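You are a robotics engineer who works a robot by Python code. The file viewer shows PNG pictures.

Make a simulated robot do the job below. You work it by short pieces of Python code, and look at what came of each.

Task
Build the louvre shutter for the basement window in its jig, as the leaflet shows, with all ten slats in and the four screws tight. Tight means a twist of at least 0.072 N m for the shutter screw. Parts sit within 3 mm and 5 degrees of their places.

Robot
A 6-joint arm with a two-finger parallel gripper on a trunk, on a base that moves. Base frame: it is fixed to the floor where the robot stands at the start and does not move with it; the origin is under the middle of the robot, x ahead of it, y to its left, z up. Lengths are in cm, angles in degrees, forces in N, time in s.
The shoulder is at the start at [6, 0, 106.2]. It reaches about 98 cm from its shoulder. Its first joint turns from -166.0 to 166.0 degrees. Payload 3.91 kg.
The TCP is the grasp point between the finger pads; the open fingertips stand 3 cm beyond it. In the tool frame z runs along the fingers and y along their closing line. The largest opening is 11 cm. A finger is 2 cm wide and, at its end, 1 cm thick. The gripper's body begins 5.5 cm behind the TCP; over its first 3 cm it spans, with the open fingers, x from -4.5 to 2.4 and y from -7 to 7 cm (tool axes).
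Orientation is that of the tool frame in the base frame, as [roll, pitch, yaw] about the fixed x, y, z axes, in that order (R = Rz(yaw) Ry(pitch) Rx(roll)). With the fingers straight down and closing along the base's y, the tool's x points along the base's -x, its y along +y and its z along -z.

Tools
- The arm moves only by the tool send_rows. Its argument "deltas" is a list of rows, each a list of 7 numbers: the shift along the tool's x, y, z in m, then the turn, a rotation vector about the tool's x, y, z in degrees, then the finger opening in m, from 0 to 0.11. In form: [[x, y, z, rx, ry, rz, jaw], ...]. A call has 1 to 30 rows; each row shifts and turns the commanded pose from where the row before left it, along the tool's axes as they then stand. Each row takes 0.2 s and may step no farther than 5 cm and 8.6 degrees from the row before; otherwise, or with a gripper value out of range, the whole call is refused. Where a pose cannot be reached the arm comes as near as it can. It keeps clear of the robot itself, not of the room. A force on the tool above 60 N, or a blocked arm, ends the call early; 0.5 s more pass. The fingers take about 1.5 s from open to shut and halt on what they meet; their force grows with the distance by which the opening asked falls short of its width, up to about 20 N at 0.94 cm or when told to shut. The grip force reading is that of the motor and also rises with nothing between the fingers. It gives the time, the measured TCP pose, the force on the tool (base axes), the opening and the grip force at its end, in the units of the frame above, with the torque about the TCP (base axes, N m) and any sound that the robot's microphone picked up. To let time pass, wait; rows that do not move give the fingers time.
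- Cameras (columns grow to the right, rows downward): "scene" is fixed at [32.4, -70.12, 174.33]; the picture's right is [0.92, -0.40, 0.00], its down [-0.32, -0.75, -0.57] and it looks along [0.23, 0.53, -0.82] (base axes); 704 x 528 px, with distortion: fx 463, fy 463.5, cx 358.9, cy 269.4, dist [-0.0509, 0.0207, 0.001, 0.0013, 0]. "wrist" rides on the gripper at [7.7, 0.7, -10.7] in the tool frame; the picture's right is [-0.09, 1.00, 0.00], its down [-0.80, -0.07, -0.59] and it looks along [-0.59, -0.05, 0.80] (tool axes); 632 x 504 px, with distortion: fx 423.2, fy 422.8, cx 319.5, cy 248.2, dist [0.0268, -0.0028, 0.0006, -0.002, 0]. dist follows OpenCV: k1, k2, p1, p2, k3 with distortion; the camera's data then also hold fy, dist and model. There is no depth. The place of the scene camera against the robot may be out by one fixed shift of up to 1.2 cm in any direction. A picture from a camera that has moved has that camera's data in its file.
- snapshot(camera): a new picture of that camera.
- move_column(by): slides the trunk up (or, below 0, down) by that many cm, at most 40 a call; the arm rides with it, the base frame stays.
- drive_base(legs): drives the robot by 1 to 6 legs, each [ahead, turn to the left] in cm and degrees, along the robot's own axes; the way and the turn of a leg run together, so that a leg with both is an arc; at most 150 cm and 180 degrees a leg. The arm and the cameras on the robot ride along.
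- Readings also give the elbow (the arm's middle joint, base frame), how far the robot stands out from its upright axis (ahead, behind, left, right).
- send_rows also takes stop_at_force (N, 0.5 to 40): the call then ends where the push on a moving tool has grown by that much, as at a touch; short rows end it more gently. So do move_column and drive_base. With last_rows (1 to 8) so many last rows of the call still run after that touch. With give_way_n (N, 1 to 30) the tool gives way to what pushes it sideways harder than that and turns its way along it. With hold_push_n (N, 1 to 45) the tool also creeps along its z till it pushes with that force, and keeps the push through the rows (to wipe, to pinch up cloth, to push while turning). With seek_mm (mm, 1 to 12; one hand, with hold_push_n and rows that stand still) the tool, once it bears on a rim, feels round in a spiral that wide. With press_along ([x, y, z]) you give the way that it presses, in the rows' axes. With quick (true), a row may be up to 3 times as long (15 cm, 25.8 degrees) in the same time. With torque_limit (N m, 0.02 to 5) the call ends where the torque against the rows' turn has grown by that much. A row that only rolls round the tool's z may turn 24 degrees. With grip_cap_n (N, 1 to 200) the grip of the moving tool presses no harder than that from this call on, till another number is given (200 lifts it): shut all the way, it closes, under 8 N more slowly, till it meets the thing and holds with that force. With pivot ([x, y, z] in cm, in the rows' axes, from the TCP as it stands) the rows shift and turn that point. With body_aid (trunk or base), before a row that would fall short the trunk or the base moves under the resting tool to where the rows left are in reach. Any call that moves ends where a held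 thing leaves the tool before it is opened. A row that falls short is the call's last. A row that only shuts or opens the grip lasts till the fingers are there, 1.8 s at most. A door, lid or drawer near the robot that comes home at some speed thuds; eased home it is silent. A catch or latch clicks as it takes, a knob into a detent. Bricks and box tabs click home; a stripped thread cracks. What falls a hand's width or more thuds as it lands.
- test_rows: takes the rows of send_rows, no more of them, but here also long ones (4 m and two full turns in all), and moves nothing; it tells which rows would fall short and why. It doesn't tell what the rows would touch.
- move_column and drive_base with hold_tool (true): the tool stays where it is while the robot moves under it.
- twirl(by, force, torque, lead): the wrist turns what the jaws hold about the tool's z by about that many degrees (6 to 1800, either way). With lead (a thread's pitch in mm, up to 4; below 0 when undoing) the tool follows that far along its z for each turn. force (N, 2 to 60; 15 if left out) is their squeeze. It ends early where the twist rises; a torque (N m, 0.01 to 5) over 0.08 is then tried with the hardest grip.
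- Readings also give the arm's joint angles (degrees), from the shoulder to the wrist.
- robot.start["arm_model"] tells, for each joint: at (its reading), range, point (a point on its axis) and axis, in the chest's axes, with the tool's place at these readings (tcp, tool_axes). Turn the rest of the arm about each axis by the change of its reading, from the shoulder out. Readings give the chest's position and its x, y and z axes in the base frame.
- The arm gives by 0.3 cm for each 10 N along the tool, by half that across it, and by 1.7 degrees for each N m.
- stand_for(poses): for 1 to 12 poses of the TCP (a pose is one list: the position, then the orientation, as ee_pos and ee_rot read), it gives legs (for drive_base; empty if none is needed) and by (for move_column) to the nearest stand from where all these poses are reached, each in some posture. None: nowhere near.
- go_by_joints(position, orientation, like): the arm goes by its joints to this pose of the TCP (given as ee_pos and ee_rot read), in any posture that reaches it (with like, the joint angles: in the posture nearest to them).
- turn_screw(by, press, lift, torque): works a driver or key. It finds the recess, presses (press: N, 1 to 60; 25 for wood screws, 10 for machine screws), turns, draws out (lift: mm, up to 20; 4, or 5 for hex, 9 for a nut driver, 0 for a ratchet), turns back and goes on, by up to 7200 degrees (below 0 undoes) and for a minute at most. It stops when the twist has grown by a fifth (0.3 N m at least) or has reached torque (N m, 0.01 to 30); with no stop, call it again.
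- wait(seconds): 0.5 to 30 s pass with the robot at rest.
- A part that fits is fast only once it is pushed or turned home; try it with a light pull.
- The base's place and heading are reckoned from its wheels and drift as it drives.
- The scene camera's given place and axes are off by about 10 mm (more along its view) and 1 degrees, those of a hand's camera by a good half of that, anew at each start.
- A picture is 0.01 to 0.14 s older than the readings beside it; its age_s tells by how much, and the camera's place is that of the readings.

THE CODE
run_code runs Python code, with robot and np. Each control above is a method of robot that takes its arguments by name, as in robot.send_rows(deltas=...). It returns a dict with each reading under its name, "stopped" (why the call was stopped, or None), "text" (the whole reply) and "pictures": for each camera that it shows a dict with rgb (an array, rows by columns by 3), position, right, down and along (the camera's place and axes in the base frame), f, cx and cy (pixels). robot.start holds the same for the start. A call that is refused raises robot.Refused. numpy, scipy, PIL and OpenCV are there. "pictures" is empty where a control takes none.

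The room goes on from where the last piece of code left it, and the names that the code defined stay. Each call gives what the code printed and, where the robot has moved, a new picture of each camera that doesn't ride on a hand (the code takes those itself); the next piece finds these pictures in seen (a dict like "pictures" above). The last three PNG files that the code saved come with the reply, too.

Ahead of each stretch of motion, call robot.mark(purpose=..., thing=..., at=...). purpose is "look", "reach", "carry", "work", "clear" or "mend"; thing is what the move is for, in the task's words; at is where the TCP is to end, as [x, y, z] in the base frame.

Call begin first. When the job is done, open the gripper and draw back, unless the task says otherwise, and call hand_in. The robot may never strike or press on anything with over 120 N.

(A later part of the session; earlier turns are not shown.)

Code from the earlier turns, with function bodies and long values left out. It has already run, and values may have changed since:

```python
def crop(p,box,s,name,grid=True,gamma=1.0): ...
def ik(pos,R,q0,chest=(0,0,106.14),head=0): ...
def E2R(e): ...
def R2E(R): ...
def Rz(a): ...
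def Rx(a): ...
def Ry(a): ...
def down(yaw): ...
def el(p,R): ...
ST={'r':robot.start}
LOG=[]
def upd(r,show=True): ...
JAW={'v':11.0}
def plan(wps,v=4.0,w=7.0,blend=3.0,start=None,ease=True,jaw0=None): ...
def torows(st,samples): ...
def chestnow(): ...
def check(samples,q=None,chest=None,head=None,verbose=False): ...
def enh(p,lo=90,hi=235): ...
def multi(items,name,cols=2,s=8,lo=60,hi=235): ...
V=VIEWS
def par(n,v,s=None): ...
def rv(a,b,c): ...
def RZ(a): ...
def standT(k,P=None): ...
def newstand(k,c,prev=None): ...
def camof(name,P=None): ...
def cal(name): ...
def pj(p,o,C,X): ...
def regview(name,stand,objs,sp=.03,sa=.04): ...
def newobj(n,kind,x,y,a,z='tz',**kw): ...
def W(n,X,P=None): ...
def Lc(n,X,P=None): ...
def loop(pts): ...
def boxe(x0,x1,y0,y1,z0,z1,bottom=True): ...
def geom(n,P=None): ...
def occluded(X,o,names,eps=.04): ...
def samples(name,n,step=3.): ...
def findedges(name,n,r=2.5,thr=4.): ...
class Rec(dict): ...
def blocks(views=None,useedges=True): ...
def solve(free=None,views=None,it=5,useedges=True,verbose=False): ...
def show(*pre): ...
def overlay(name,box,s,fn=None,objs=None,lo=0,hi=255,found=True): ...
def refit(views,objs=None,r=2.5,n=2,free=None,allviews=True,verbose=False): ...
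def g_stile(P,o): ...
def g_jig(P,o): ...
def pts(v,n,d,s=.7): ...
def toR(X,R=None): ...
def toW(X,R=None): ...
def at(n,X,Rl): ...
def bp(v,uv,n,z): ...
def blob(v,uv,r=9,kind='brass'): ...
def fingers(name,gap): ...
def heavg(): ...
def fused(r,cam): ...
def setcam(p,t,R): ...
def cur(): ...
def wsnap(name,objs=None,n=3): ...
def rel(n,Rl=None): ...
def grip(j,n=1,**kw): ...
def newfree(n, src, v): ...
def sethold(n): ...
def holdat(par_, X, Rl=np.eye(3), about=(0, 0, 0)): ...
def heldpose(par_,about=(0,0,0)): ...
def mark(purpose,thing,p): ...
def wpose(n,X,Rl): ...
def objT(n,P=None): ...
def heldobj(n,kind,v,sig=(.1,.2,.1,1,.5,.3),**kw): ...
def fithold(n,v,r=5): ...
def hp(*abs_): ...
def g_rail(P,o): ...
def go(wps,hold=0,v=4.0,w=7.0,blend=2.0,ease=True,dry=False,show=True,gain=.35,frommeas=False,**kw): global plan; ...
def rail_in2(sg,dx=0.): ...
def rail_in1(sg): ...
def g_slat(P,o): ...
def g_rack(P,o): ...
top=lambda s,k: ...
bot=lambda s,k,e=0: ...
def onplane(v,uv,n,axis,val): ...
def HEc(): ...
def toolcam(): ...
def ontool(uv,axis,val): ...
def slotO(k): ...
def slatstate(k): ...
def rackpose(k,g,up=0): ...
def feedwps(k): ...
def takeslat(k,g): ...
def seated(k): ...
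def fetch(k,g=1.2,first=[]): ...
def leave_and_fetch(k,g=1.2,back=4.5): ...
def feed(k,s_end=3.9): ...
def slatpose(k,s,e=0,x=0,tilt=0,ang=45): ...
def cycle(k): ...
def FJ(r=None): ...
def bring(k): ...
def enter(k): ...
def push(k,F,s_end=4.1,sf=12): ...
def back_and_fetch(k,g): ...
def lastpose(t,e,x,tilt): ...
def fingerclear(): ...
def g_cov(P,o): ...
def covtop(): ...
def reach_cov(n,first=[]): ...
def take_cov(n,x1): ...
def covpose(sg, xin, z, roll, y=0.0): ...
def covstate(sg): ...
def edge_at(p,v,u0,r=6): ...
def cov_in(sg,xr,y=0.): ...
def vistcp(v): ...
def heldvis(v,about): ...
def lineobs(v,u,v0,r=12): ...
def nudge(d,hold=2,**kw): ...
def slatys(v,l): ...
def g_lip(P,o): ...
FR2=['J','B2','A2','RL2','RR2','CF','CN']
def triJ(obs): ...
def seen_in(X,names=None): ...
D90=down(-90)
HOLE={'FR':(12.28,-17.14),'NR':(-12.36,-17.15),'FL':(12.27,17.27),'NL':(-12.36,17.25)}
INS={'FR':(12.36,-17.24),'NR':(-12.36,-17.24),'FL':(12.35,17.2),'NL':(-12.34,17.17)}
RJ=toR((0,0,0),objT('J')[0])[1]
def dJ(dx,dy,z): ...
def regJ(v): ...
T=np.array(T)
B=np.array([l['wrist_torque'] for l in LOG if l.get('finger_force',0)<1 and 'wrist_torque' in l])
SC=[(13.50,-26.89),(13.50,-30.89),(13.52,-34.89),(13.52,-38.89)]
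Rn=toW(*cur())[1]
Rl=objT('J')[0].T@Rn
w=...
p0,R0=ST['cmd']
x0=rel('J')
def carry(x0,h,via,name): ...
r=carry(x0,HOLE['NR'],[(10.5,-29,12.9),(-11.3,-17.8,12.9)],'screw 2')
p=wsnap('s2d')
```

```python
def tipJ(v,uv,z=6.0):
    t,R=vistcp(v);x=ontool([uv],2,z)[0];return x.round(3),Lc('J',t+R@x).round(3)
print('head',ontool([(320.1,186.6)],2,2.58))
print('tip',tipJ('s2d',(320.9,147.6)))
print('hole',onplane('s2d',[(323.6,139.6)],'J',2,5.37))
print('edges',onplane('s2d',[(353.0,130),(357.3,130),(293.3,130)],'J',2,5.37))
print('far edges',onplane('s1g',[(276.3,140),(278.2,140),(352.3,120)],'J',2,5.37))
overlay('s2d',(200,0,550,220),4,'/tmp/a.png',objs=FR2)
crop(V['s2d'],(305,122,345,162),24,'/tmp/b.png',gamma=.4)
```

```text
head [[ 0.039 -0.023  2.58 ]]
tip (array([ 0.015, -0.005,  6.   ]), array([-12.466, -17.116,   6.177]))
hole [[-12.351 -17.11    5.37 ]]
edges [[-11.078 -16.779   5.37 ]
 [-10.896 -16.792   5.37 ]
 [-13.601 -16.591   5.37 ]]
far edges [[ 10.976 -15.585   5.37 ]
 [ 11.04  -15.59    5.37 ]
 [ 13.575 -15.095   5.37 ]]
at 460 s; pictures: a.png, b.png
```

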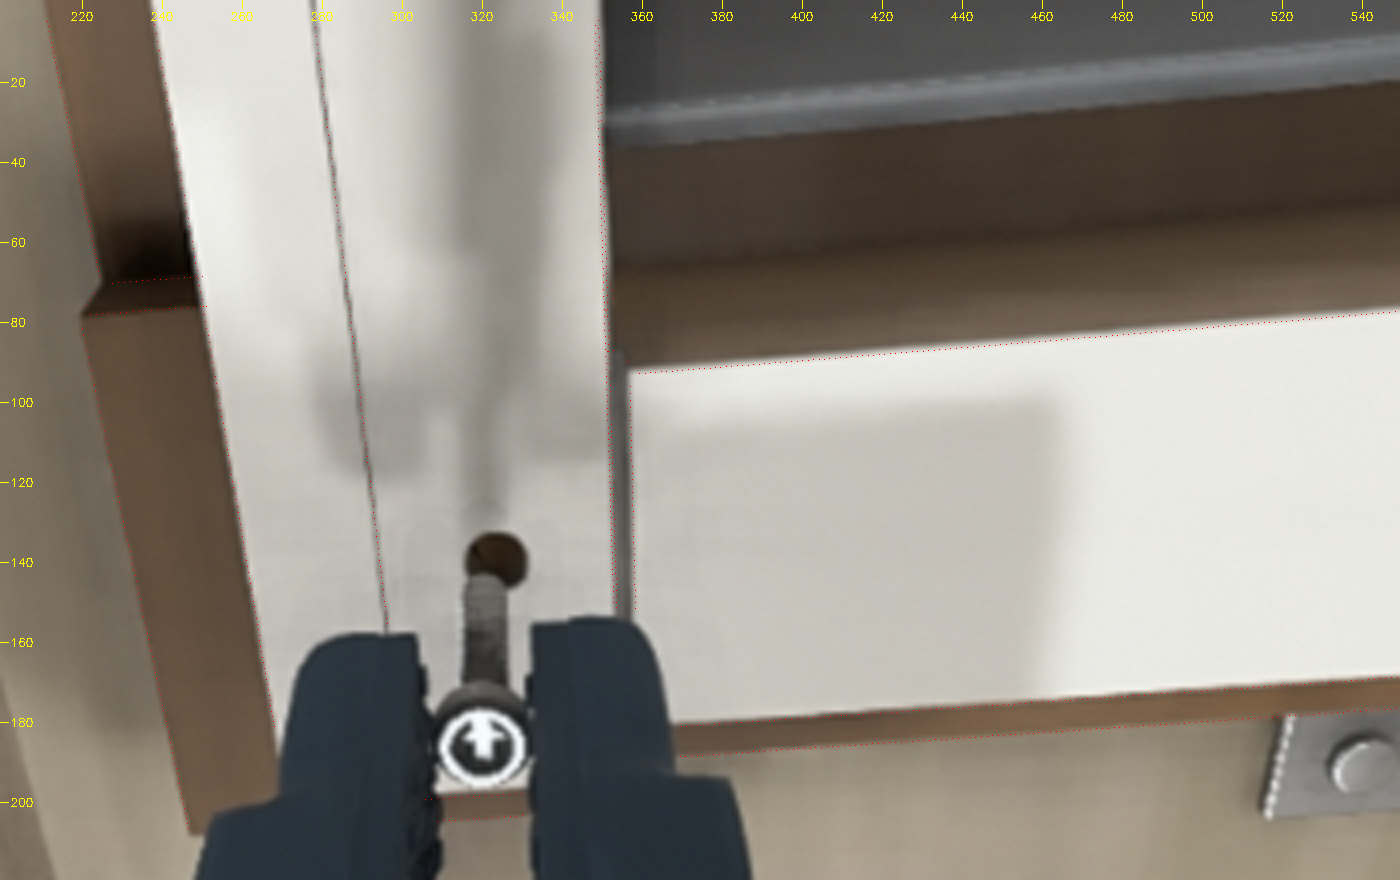

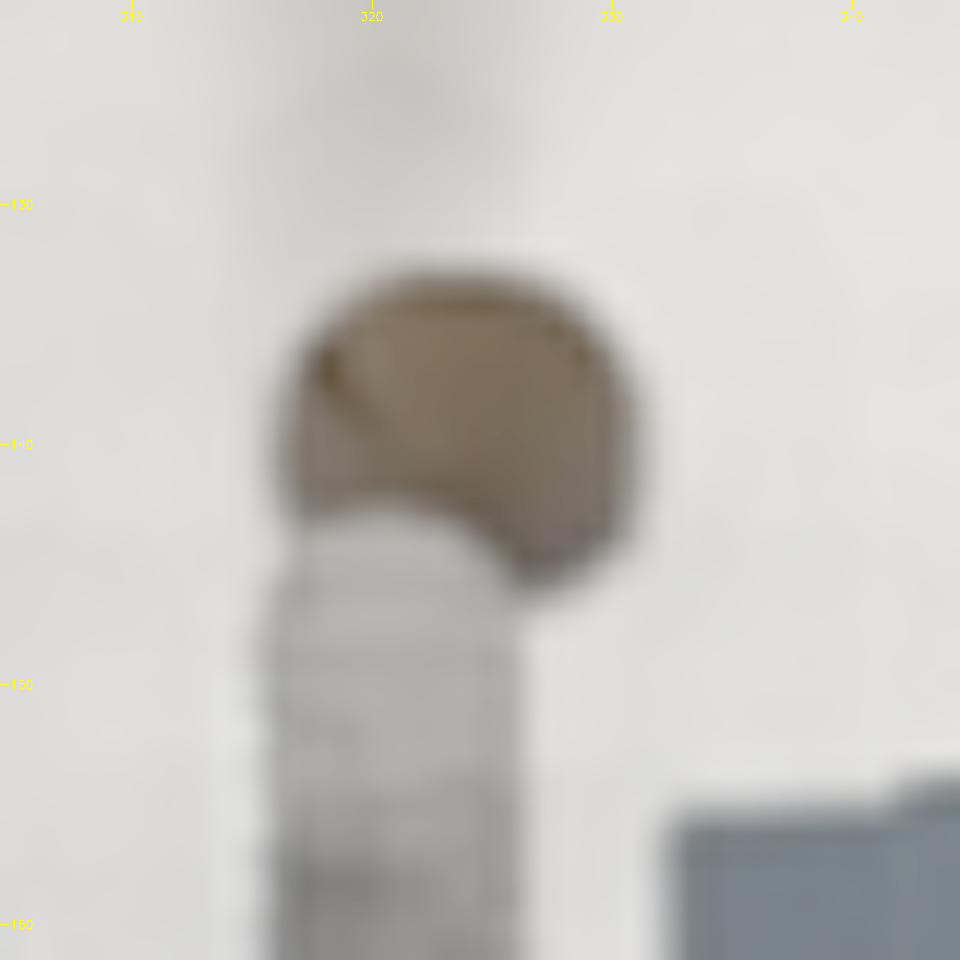

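```python
p0,R0=ST['cmd'];z0=12.17
r=go([(dJ(.12,-.03,11.55),R0,0,.3)],ease=False,hold=2,gain=0,stop_at_force=4)
p=wsnap('s2e');print(regJ('s2e'));print('tip',tipJ('s2e',(320.9,147.6)))
crop(p,(295,122,355,172),16,'/tmp/b.png',gamma=.6)
```

```text
t 461.3 pos [ 38.244 -14.792  93.382] err [-0.156  0.038 -0.091] [-0.202  0.065  0.311] F [-0.7, 0.1, -0.7] T [-0.01, -0.02, -0.01] gap 0.81 19.6  mean force: [0.18, 0.17, -0.1]
(array([-12.309, -17.121,  11.462]), array([-0.213,  0.049,  0.269]))
tip (array([ 0.015, -0.005,  6.   ]), array([-12.319, -17.128,   5.462]))
at 461 s; pictures: scene, b.png
```

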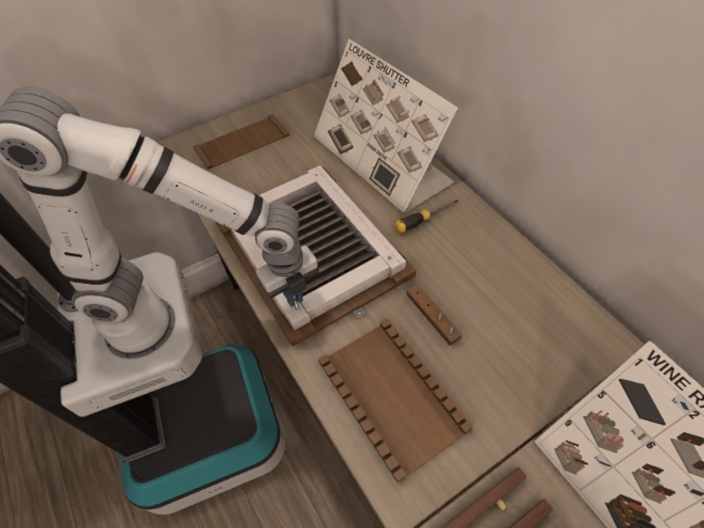

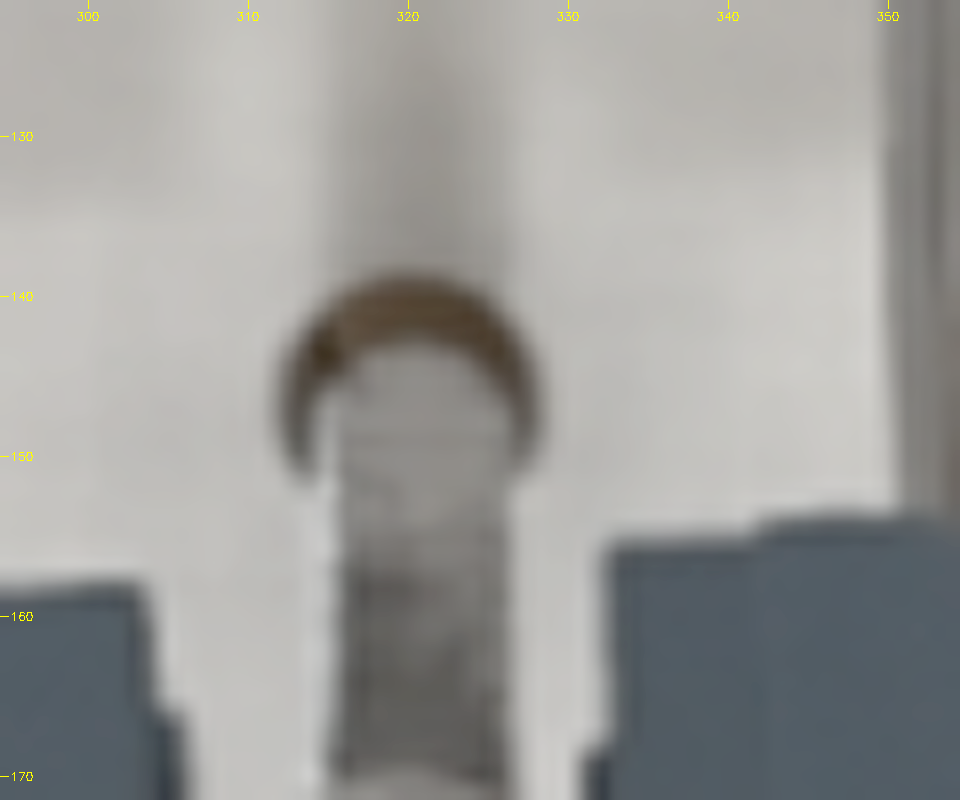

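```python
p0,R0=ST['cmd'];z0=11.46
r=go([(dJ(0,-.02,11.1),R0,0,.3),(dJ(.025,-.10,10.5),R0,0,.25),(dJ(0,-.10,9.2),R0,0,.45),(dJ(0,-.10,8.62),R0,0,.12)],ease=False,hold=2,gain=0,stop_at_force=4)
print(rel('J',D90));FJ()
p=wsnap('s2f');print(regJ('s2f'));crop(p,(270,125,370,225),10,'/tmp/b.png',gamma=.6)
```

```text
t 464.2 pos [ 38.364 -14.892  91.037] err [-0.054  0.037  0.405] [-0.218  0.007  0.249] F [0.4, 0.6, 0.6] T [0.01, 0.0, -0.01] gap 0.81 20.7 STOP stopped in row 12: the force on the tool changed by as much 
(array([-12.286, -17.234,   9.045]), array([-0.214,  0.046,  0.249]))
  F x 0.5 a -0.1 n 0.8 | T x 0.01 a 0.01 n -0.01
(array([-12.193, -17.264,   9.154]), array([-0.248, -0.034,  0.204]))
at 464 s; pictures: scene, b.png
```

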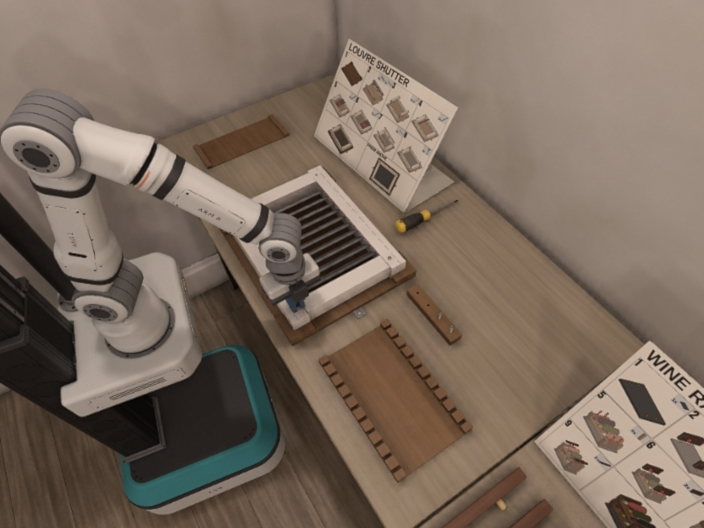

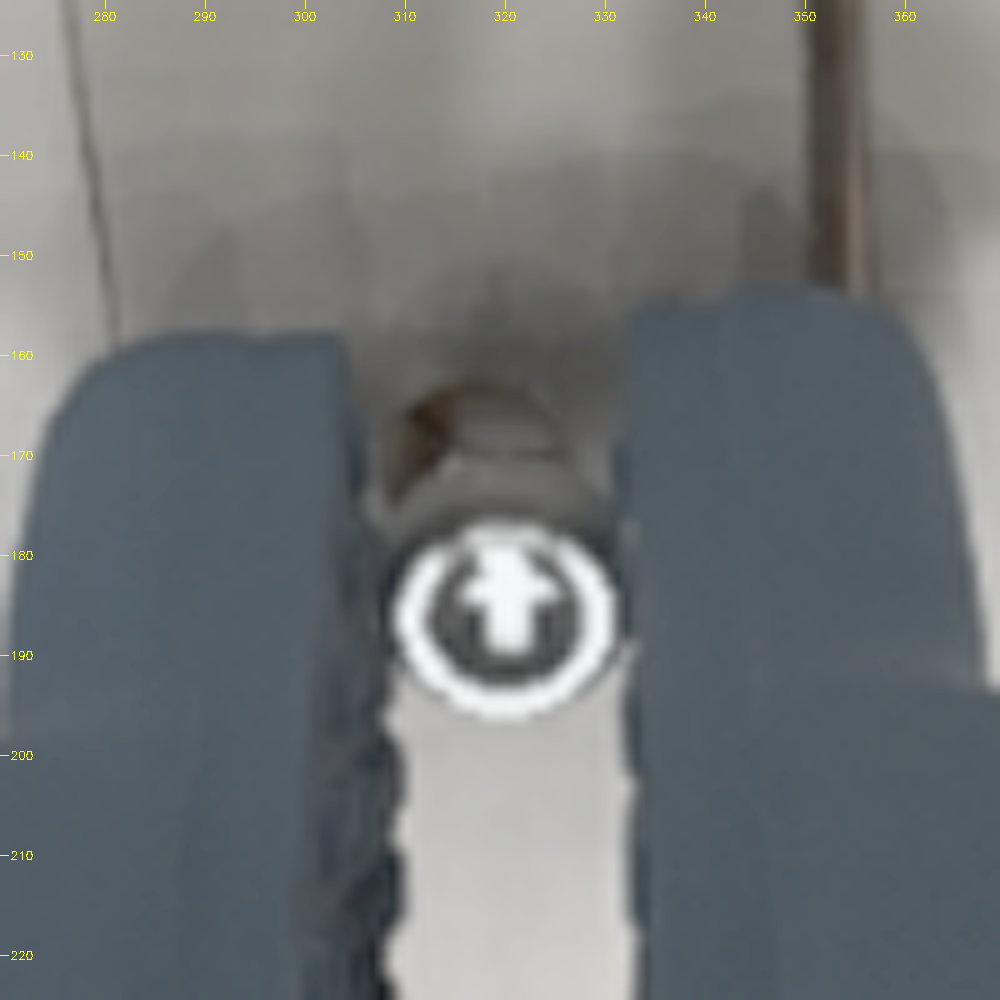

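```python
p0,R0=ST['cmd'];z0=9.1
r=go([(dJ(-.15,.03,9.12),R0,0,.08),(dJ(-.15,.03,8.7),R0,0,.1)],ease=False,hold=2,gain=0,stop_at_force=5)
print(rel('J',D90));FJ()
p=wsnap('s2g');print(regJ('s2g'));crop(p,(270,125,370,225),10,'/tmp/b.png',gamma=.6)
```

```text
t 466.2 pos [ 38.267 -14.903  90.71 ] err [ 0.055 -0.013  0.073] [-0.094 -0.075  0.271] F [1.1, 0.5, 1.1] T [-0.01, 0.02, 0.0] gap 0.81 20.0 STOP stopped in row 7: the force on the tool changed by as much a
(array([-12.385, -17.227,   8.718]), array([-0.105, -0.057,  0.271]))
  F x 1.2 a -0.6 n 1.0 | T x -0.01 a 0.02 n 0.02
(array([-12.303, -17.225,   8.804]), array([-0.13 , -0.107,  0.246]))
at 466 s; pictures: scene, b.png
```

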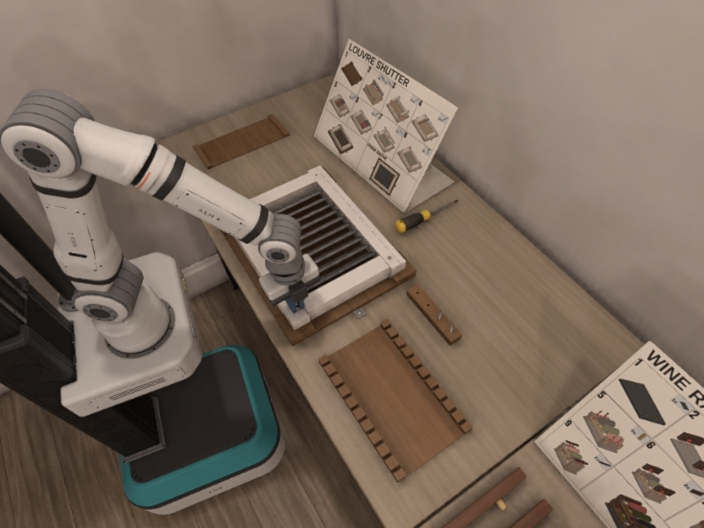

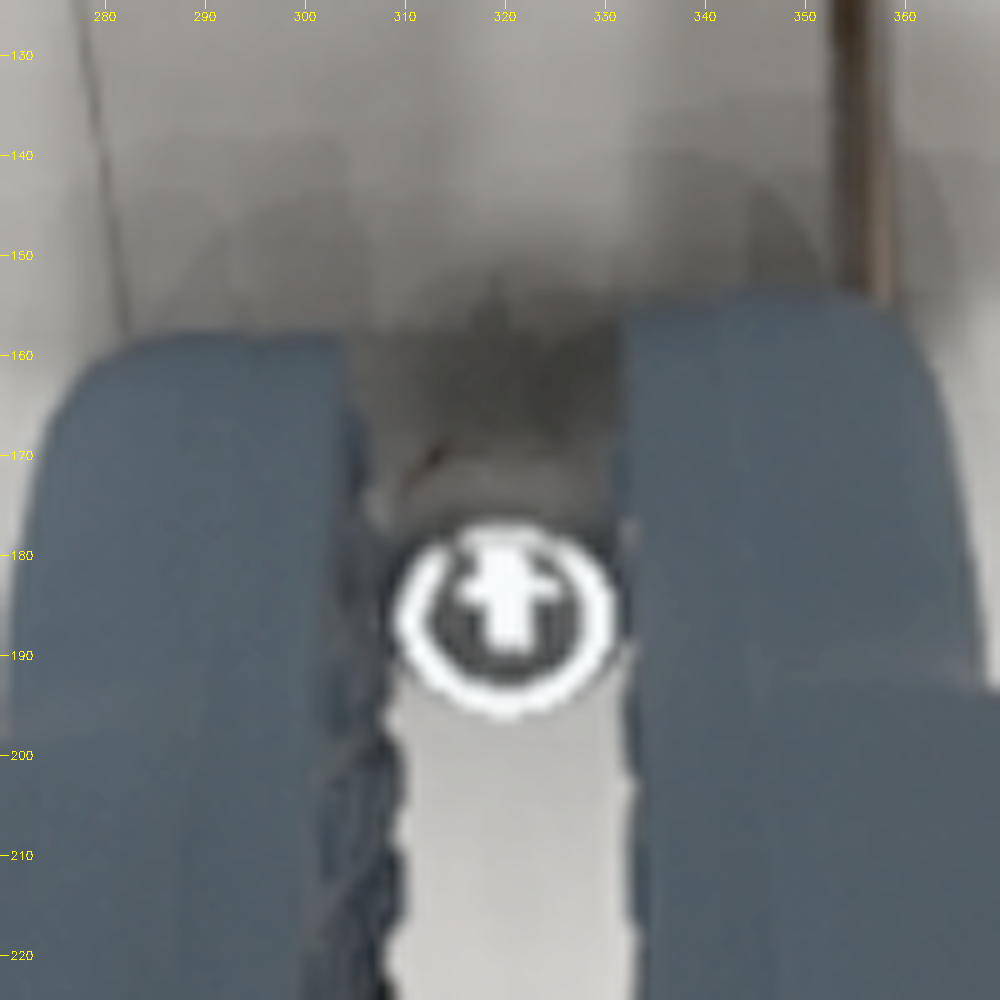

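```python
def roll(deg,jaw):
    n=int(np.ceil(abs(deg)/24-1e-9));return [[0,0,0,0,0,deg/n,jaw/100]]*n
def first_stroke(end=156):
    d=end-ST['r']['joint angles'][6]
    return upd(robot.send_rows(deltas=roll(d,0)+[[0,0,0,0,0,0,0]]),False)
def cycle(dz=0,deg=312):
    rows=[[0,0,0,0,0,0,.0145]]+roll(-312,1.45)+[[0,0,dz/100,0,0,0,.0145],[0,0,0,0,0,0,.001]]+roll(deg,.1)+[[0,0,0,0,0,0,.001]]
    r=upd(robot.send_rows(deltas=rows),False);JAW['v']=.1
    print(r['t'],rel('J').round(2),'q7',r['joint angles'][6],'F',r['contact_force'],'T',r['wrist_torque'],'gap',r['finger_gap'],r['finger_force'],r['stopped'])
    return r
mark('work','screw 2',at('J',(*INS['NR'],8.5),D90)[0])
r=first_stroke();print(r['t'],rel('J'),r['joint angles'],r['contact_force'],r['stopped'])
p=wsnap('s2h');print(regJ('s2h'))
r=cycle(.06)
p=wsnap('s2i');print(regJ('s2i'))
multi([(V['s2h'],(285,150,355,220)),(V['s2i'],(285,150,355,220))],'/tmp/a.png',cols=2,s=10,lo=0,hi=200)
```

```text
467.6 [-12.404 -17.189   8.758] [22.7, 8.5, 0.0, 126.9, 0.0, 44.4, 155.8] [2.6, 1.7, 0.2] None
(array([-12.336, -17.237,   8.788]), array([  0.008,  -0.129, -98.774]))
475.0 [-12.46 -17.17   8.58] q7 156.2 F [2.1, 2.8, -0.5] T [0.07, -0.06, 0.0] gap 0.8 19.8 None
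(array([-12.379, -17.242,   8.604]), array([ -0.027,   0.187, -99.272]))
at 475 s; pictures: scene, a.png
```

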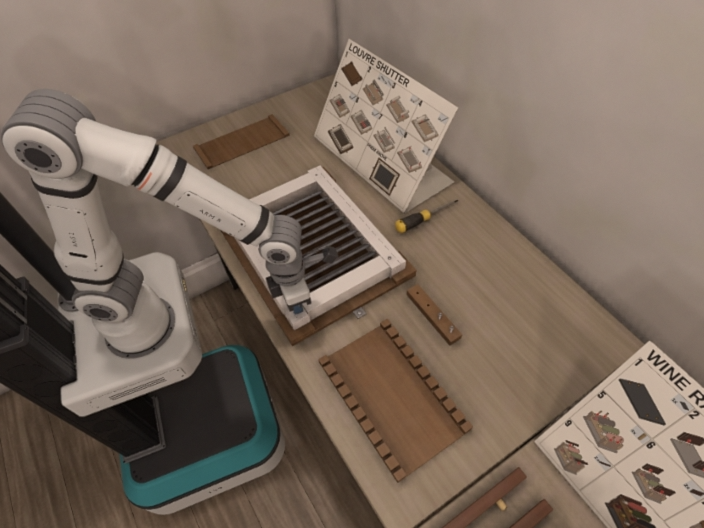

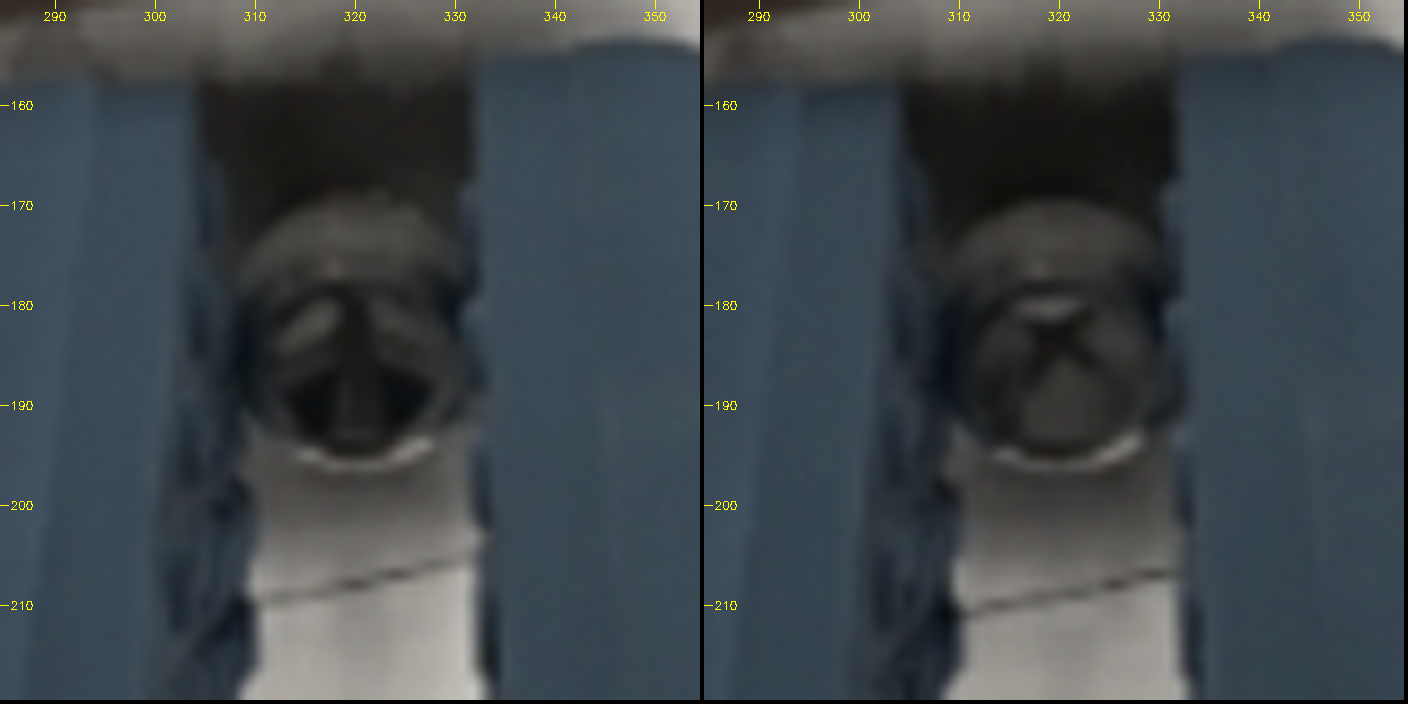

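```python
def cycle(d=(0,0,0),deg=312,back=312):
    Rb=cur()[1]@Rz(-back);t=Rb.T@np.array(d,float)/100
    rows=[[0,0,0,0,0,0,.0145]]+roll(-back,1.45)+[[*t,0,0,0,.0145],[0,0,0,0,0,0,.001]]+roll(deg,.1)+[[0,0,0,0,0,0,.001]]
    r=upd(robot.send_rows(deltas=[[float(x) for x in w] for w in rows]),False);JAW['v']=.1
    print(r['t'],rel('J').round(2),'q7',r['joint angles'][6],'F',r['contact_force'],'T',r['wrist_torque'],'gap',r['finger_gap'],r['finger_force'],r['stopped'])
    return r
def ease_d(r):
    F=np.array(r['contact_force']);d=np.clip(F[:2]*.018,-.06,.06)*(np.abs(F[:2])>1.2)
    return np.r_[d,0]
ims=[]
for k in range(5):
    d=ease_d(r);z=rel('J')[2]
    d[2]=np.clip(8.52-z,-.05,.05) if abs(8.52-z)>.06 else 0
    r=cycle(d)
    n='s2j%d'%k;wsnap(n);print('   ',regJ(n)[0]);ims.append((V[n],(295,160,345,210)))
    if r['stopped'] or np.abs(r['contact_force']).max()>9: break
multi(ims,'/tmp/a.png',cols=3,s=9,lo=0,hi=160)
```

```text
482.0 [-12.37 -17.16   8.52] q7 156.2 F [2.7, -1.1, -0.2] T [-0.03, -0.04, 0.02] gap 0.78 20.0 None
    [-12.413 -17.197   8.526]
489.2 [-12.36 -17.1    8.6 ] q7 156.7 F [1.9, 3.4, 1.1] T [0.05, -0.05, 0.02] gap 0.77 20.3 None
    [-12.324 -17.206   8.662]
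497.1 [-12.32 -17.05   8.59] q7 156.0 F [-0.3, 1.1, 0.4] T [-0.01, -0.02, -0.01] gap 0.82 20.0 None
    [-12.357 -17.175   8.567]
504.5 [-12.38 -17.19   8.53] q7 155.9 F [-0.1, 0.6, 0.7] T [0.04, 0.0, 0.01] gap 0.74 20.0 None
    [-12.272 -17.216   8.666]
511.7 [-12.48 -17.13   8.67] q7 156.8 F [-1.0, -2.7, 0.8] T [-0.06, 0.05, 0.0] gap 0.77 19.5 None
    [-12.428 -17.143   8.69 ]
at 512 s; pictures: scene, a.png
```

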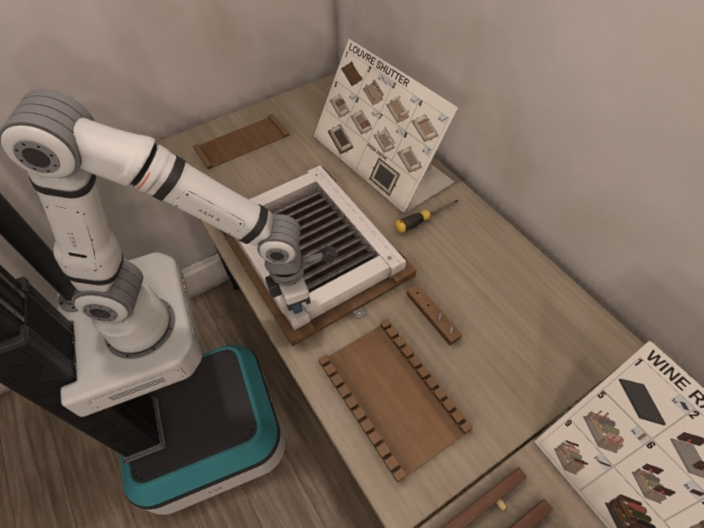

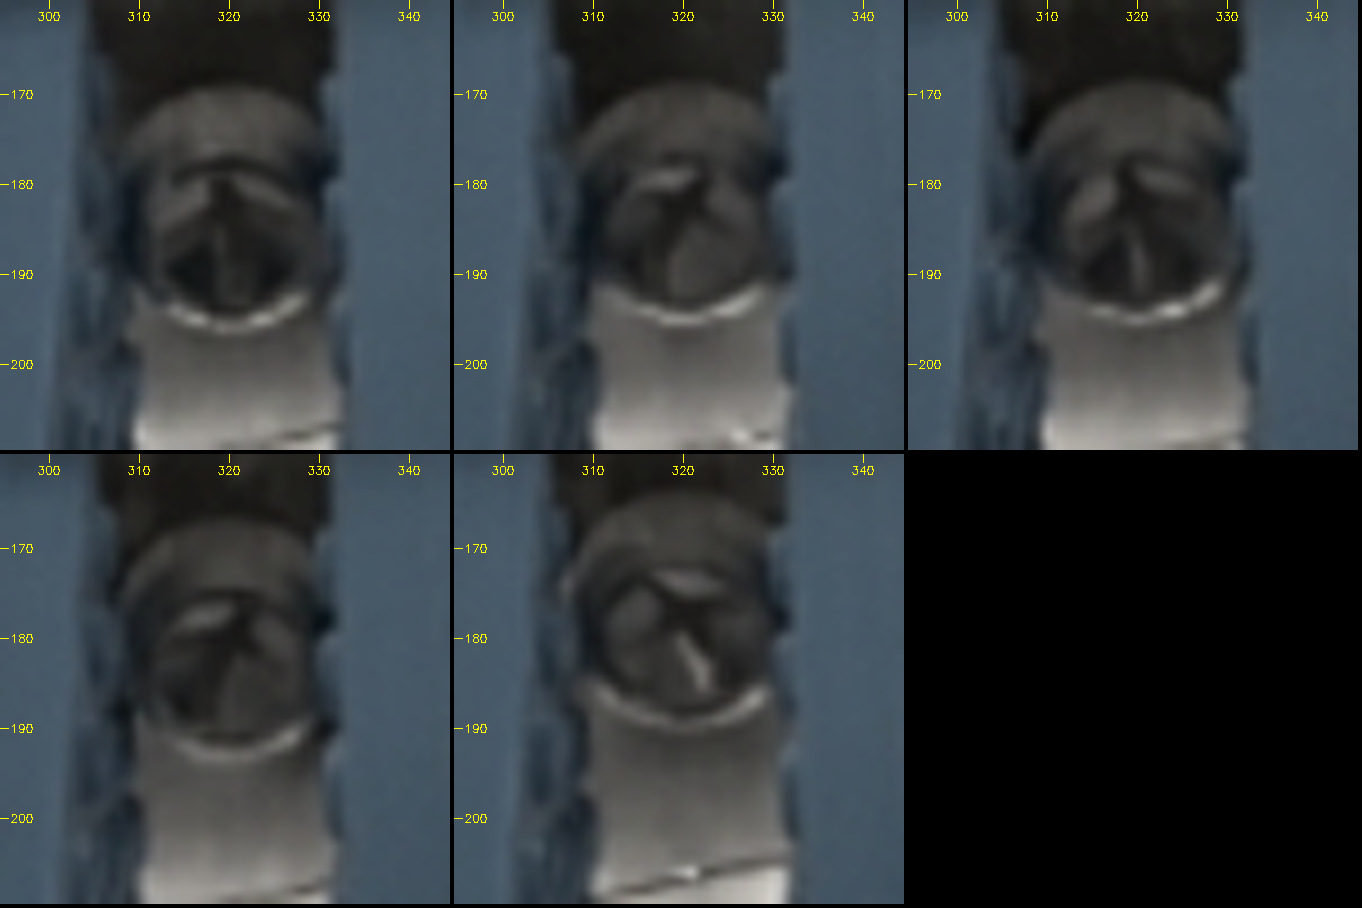

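```python
def headz(v,uv,xy):
    a=onplane(v,[uv],'J',2,6.5)[0];b=onplane(v,[uv],'J',2,5.5)[0];d=b-a
    s=(np.array(xy)-a[:2])@d[:2]/(d[:2]@d[:2]);return (a+s*d).round(3)
for v,uv in [('s2h',(320.2,187.2)),('s2i',(320,187.2)),('s2j0',(320,187.3)),('s2j1',(320,186.3)),('s2j2',(320,186.3)),('s2j3',(320,184.2)),('s2j4',(320,180.6))]:
    print(v,headz(v,uv,(-12.33,-17.2)))
crop(V['s2j4'],(0,0,632,320),2.2,'/tmp/a.png')
```

```text
s2h [-12.334 -17.217   6.171]
s2i [-12.335 -17.219   6.08 ]
s2j0 [-12.326 -17.185   6.081]
s2j1 [-12.325 -17.18    5.975]
s2j2 [-12.318 -17.153   5.958]
s2j3 [-12.322 -17.169   5.734]
s2j4 [-12.316 -17.146   5.797]
at 512 s; pictures: a.png
```

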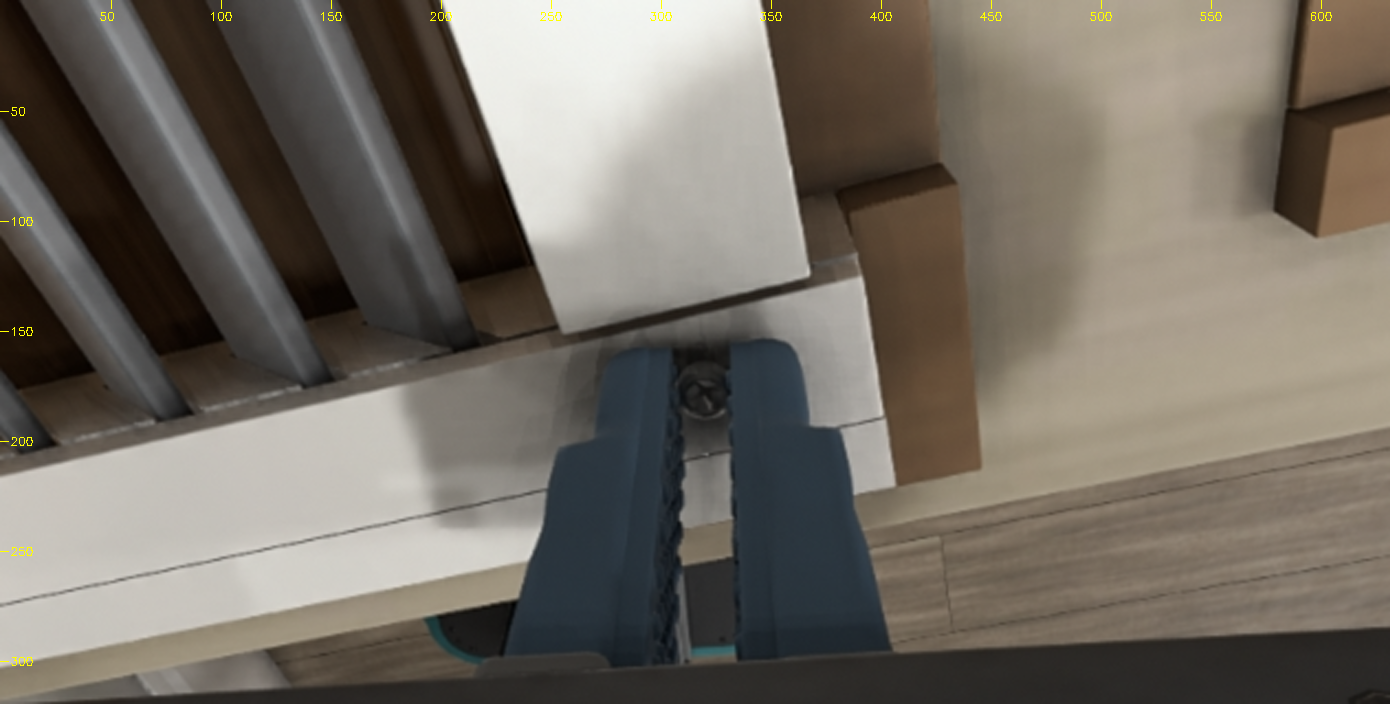

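```python
def leave_to_screw(i,prev,via):
    x0=rel('J');mark('clear',prev,at('J',(x0[0],x0[1],10.5),D90)[0])
    r=grip(1.6);ST['cmd']=cur()
    x0=rel('J');Rn=toW(*cur())[1];Rl=objT('J')[0].T@Rn
    T=np.array(SC[i])+(-.1,0.0)
    mark('reach','screw %d'%(i+1),at('J',(*SC[i],6.33),D90)[0])
    w=[at('J',(x0[0],x0[1],10.6),Rl)+(1.8,1.5)]+[at('J',v,D90)+(1.8,4) for v in via]+[at('J',(*T,8.3),D90)+(1.8,2),at('J',(*T,6.36),D90)+(1.8,1.0)]
    r=go(w,hold=2,gain=0,w=7.5)
    print(rel('J',D90));return r
r=leave_to_screw(2,'screw 2',[(12.3,-34,10.6)])
p=wsnap('s3a');crop(p,(270,120,370,220),10,'/tmp/b.png')
```

```text
pos [38.23, -14.81, 90.66] rot [179.8, 0.2, 1.2] F [-0.2, 0.0, 0.6] T [-0.01, -0.01, 0.01] gap 1.57 gf 0.0 stop None
   > mean force: [-0.63, -0.43, 0.4]
   > joints allow a turn about the tool's z of: [10.0, -330.0]
t 516.8 pos [ 66.921 -27.821  88.348] err [ 0.12  -0.125 -0.004] [ 0.134 -0.155 -0.218] F [0.5, 0.9, -0.2] T [-0.01, 0.01, 0.02] gap 1.76 0.0  mean force: [0.18, -0.18, -0.16]
(array([ 13.516, -35.034,   6.356]), array([ 0.104, -0.176, -0.218]))
at 517 s; pictures: scene, b.png
```

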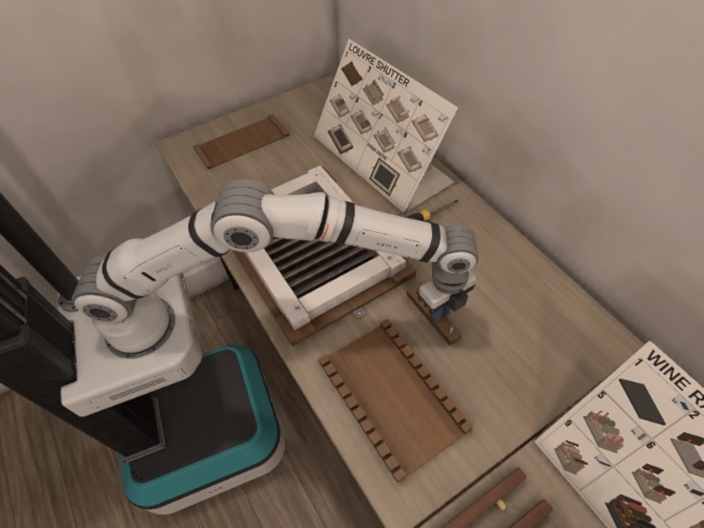

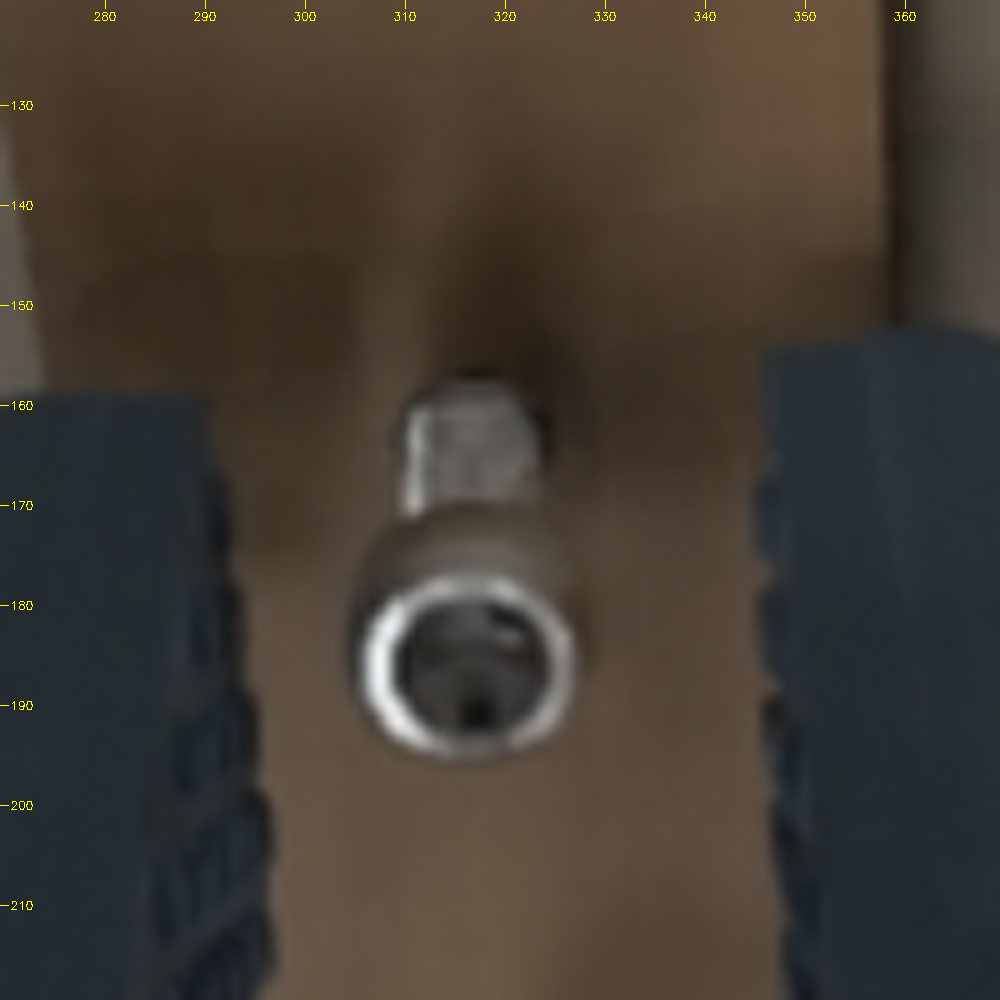

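```python
p0,R0=ST['cmd']
r=go([(p0+RJ@np.array([-.10,0.03,0.0]),R0,1.4,.15)],ease=False,hold=0,gain=0)
r=grip(0);x0=rel('J');print(x0);ST['cmd']=cur()
assert .7<r['finger_gap']<.95
r=carry(x0,(-12.3,17.24),[(11.8,-31.5,13.2),(-11.6,15.8,13.2)],'screw 3')
print(rel('J',D90))
p=wsnap('s3d');crop(p,(0,0,632,320),2.2,'/tmp/a.png');crop(p,(270,105,370,205),10,'/tmp/b.png');print(regJ('s3d'))
```

```text
t 517.6 pos [ 66.856 -27.841  88.411] err [ 0.159 -0.157  0.059] [ 0.199 -0.181 -0.204] F [-0.3, -0.2, -0.1] T [0.01, -0.01, -0.03] gap 1.36 0.0 
pos [66.9, -27.79, 88.4] rot [179.8, -0.2, 100.0] F [-0.1, 0.3, -1.0] T [0.02, 0.03, 0.01] gap 0.8 gf 20.1 stop None
   > mean force: [-0.06, 0.16, 0.28]
   > joints allow a turn about the tool's z of: [110.0, -220.0]
[ 13.477 -35.059   6.388]
t 523.9 pos [32.034 19.072 94.066] err [-0.187  0.042 -0.027] [0.174 0.137 0.236] F [-0.1, -1.2, 0.0] T [-0.02, -0.03, 0.0] gap 0.8 20.1  mean force: [0.2, 0.04, 0.16]
(array([-12.477,  17.314,  12.073]), array([0.195, 0.104, 0.236]))
(array([-12.414,  17.219,  12.049]), array([0.169, 0.088, 0.255]))
at 524 s; pictures: scene, a.png, b.png
```

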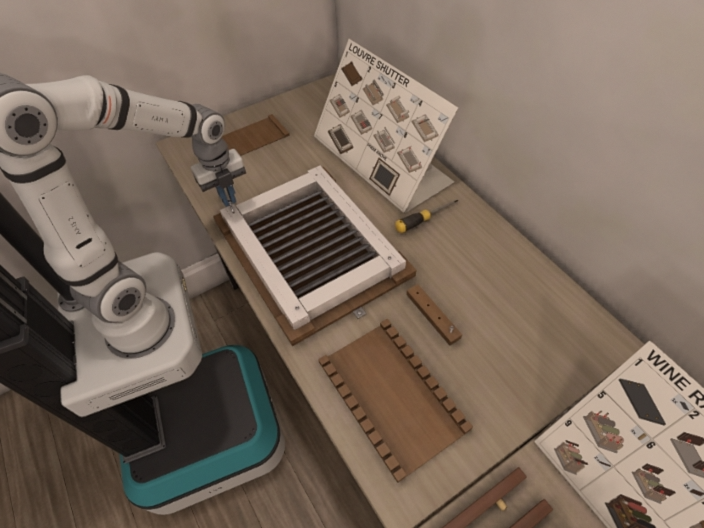

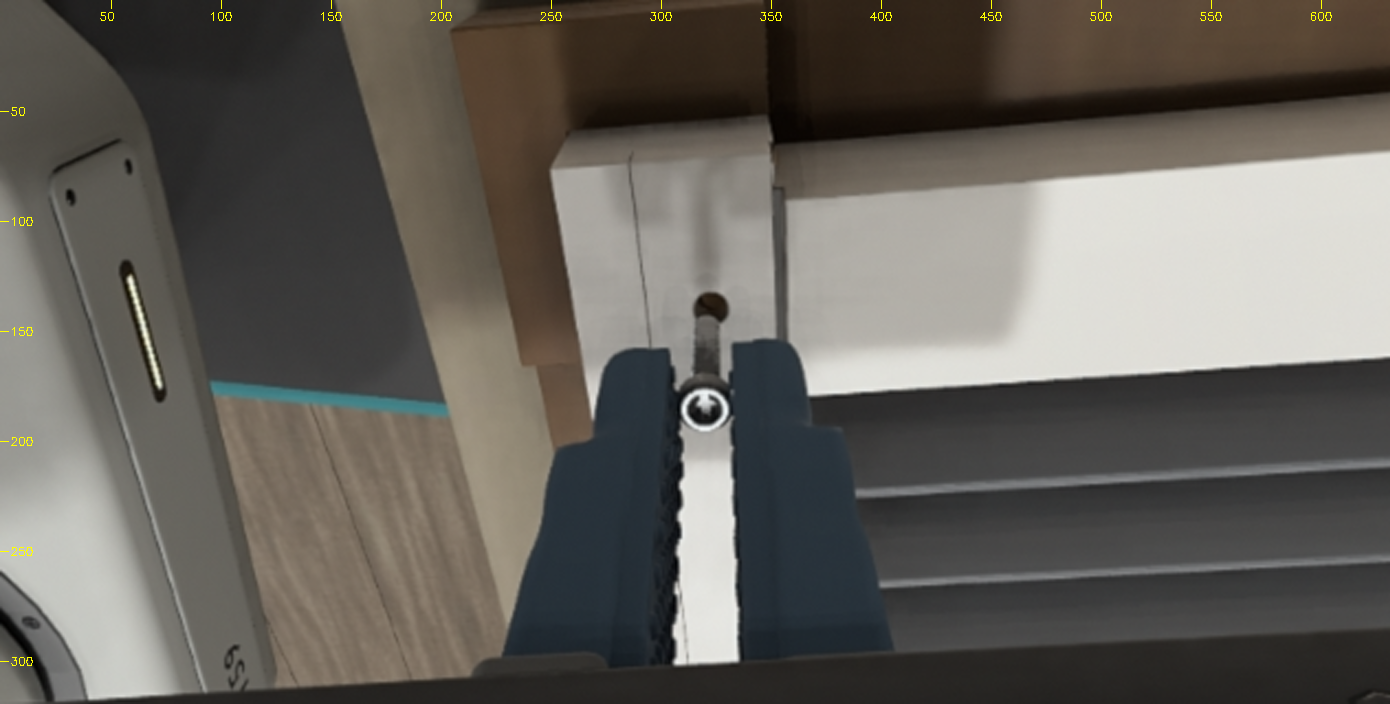

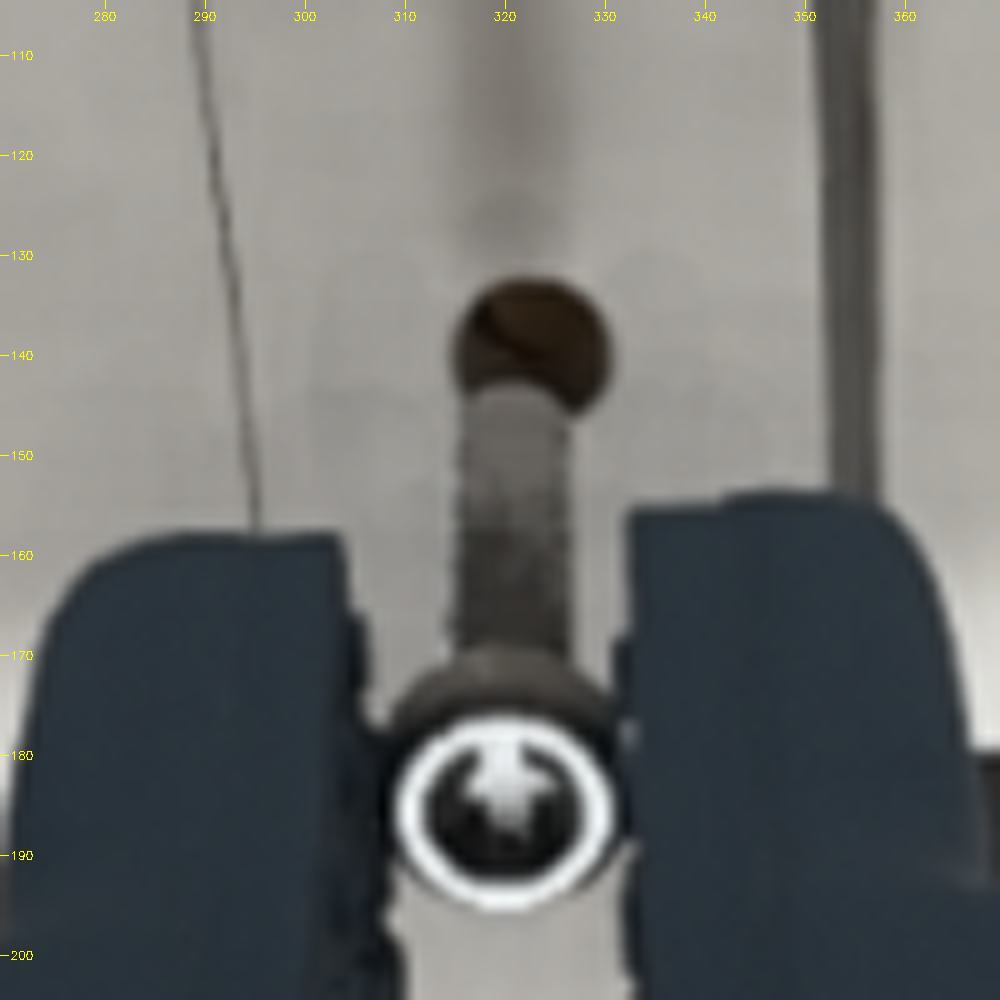

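```python
print('head',ontool([(320.0,185.7)],2,2.58))
print('tip',tipJ('s3d',(321.0,147.4),5.98))
print('hole',onplane('s3d',[(322.9,139.3)],'J',2,5.37))
print('edges',onplane('s3d',[(352.0,130),(357.3,130),(292.5,130)],'J',2,5.37))
print('rail y edges',onplane('s3d',[(370,89.7),(380,178.5)],'J',2,5.37), 'right rail',onplane('s2d',[(370,91.8),(380,179.8)],'J',2,5.37))
overlay('s3d',(200,0,550,220),4,'/tmp/a.png',objs=FR2)
```

```text
head [[ 0.074 -0.024  2.58 ]]
tip (array([0.032, 0.   , 5.98 ]), array([-12.423,  17.269,   6.069]))
hole [[-12.34  17.33   5.37]]
edges [[-11.089  17.647   5.37 ]
 [-10.867  17.63    5.37 ]
 [-13.586  17.831   5.37 ]]
rail y edges [[-10.324  19.237   5.37 ]
 [ -9.898  15.293   5.37 ]] right rail [[-10.351 -15.252   5.37 ]
 [ -9.918 -19.222   5.37 ]]
at 524 s; pictures: a.png
```

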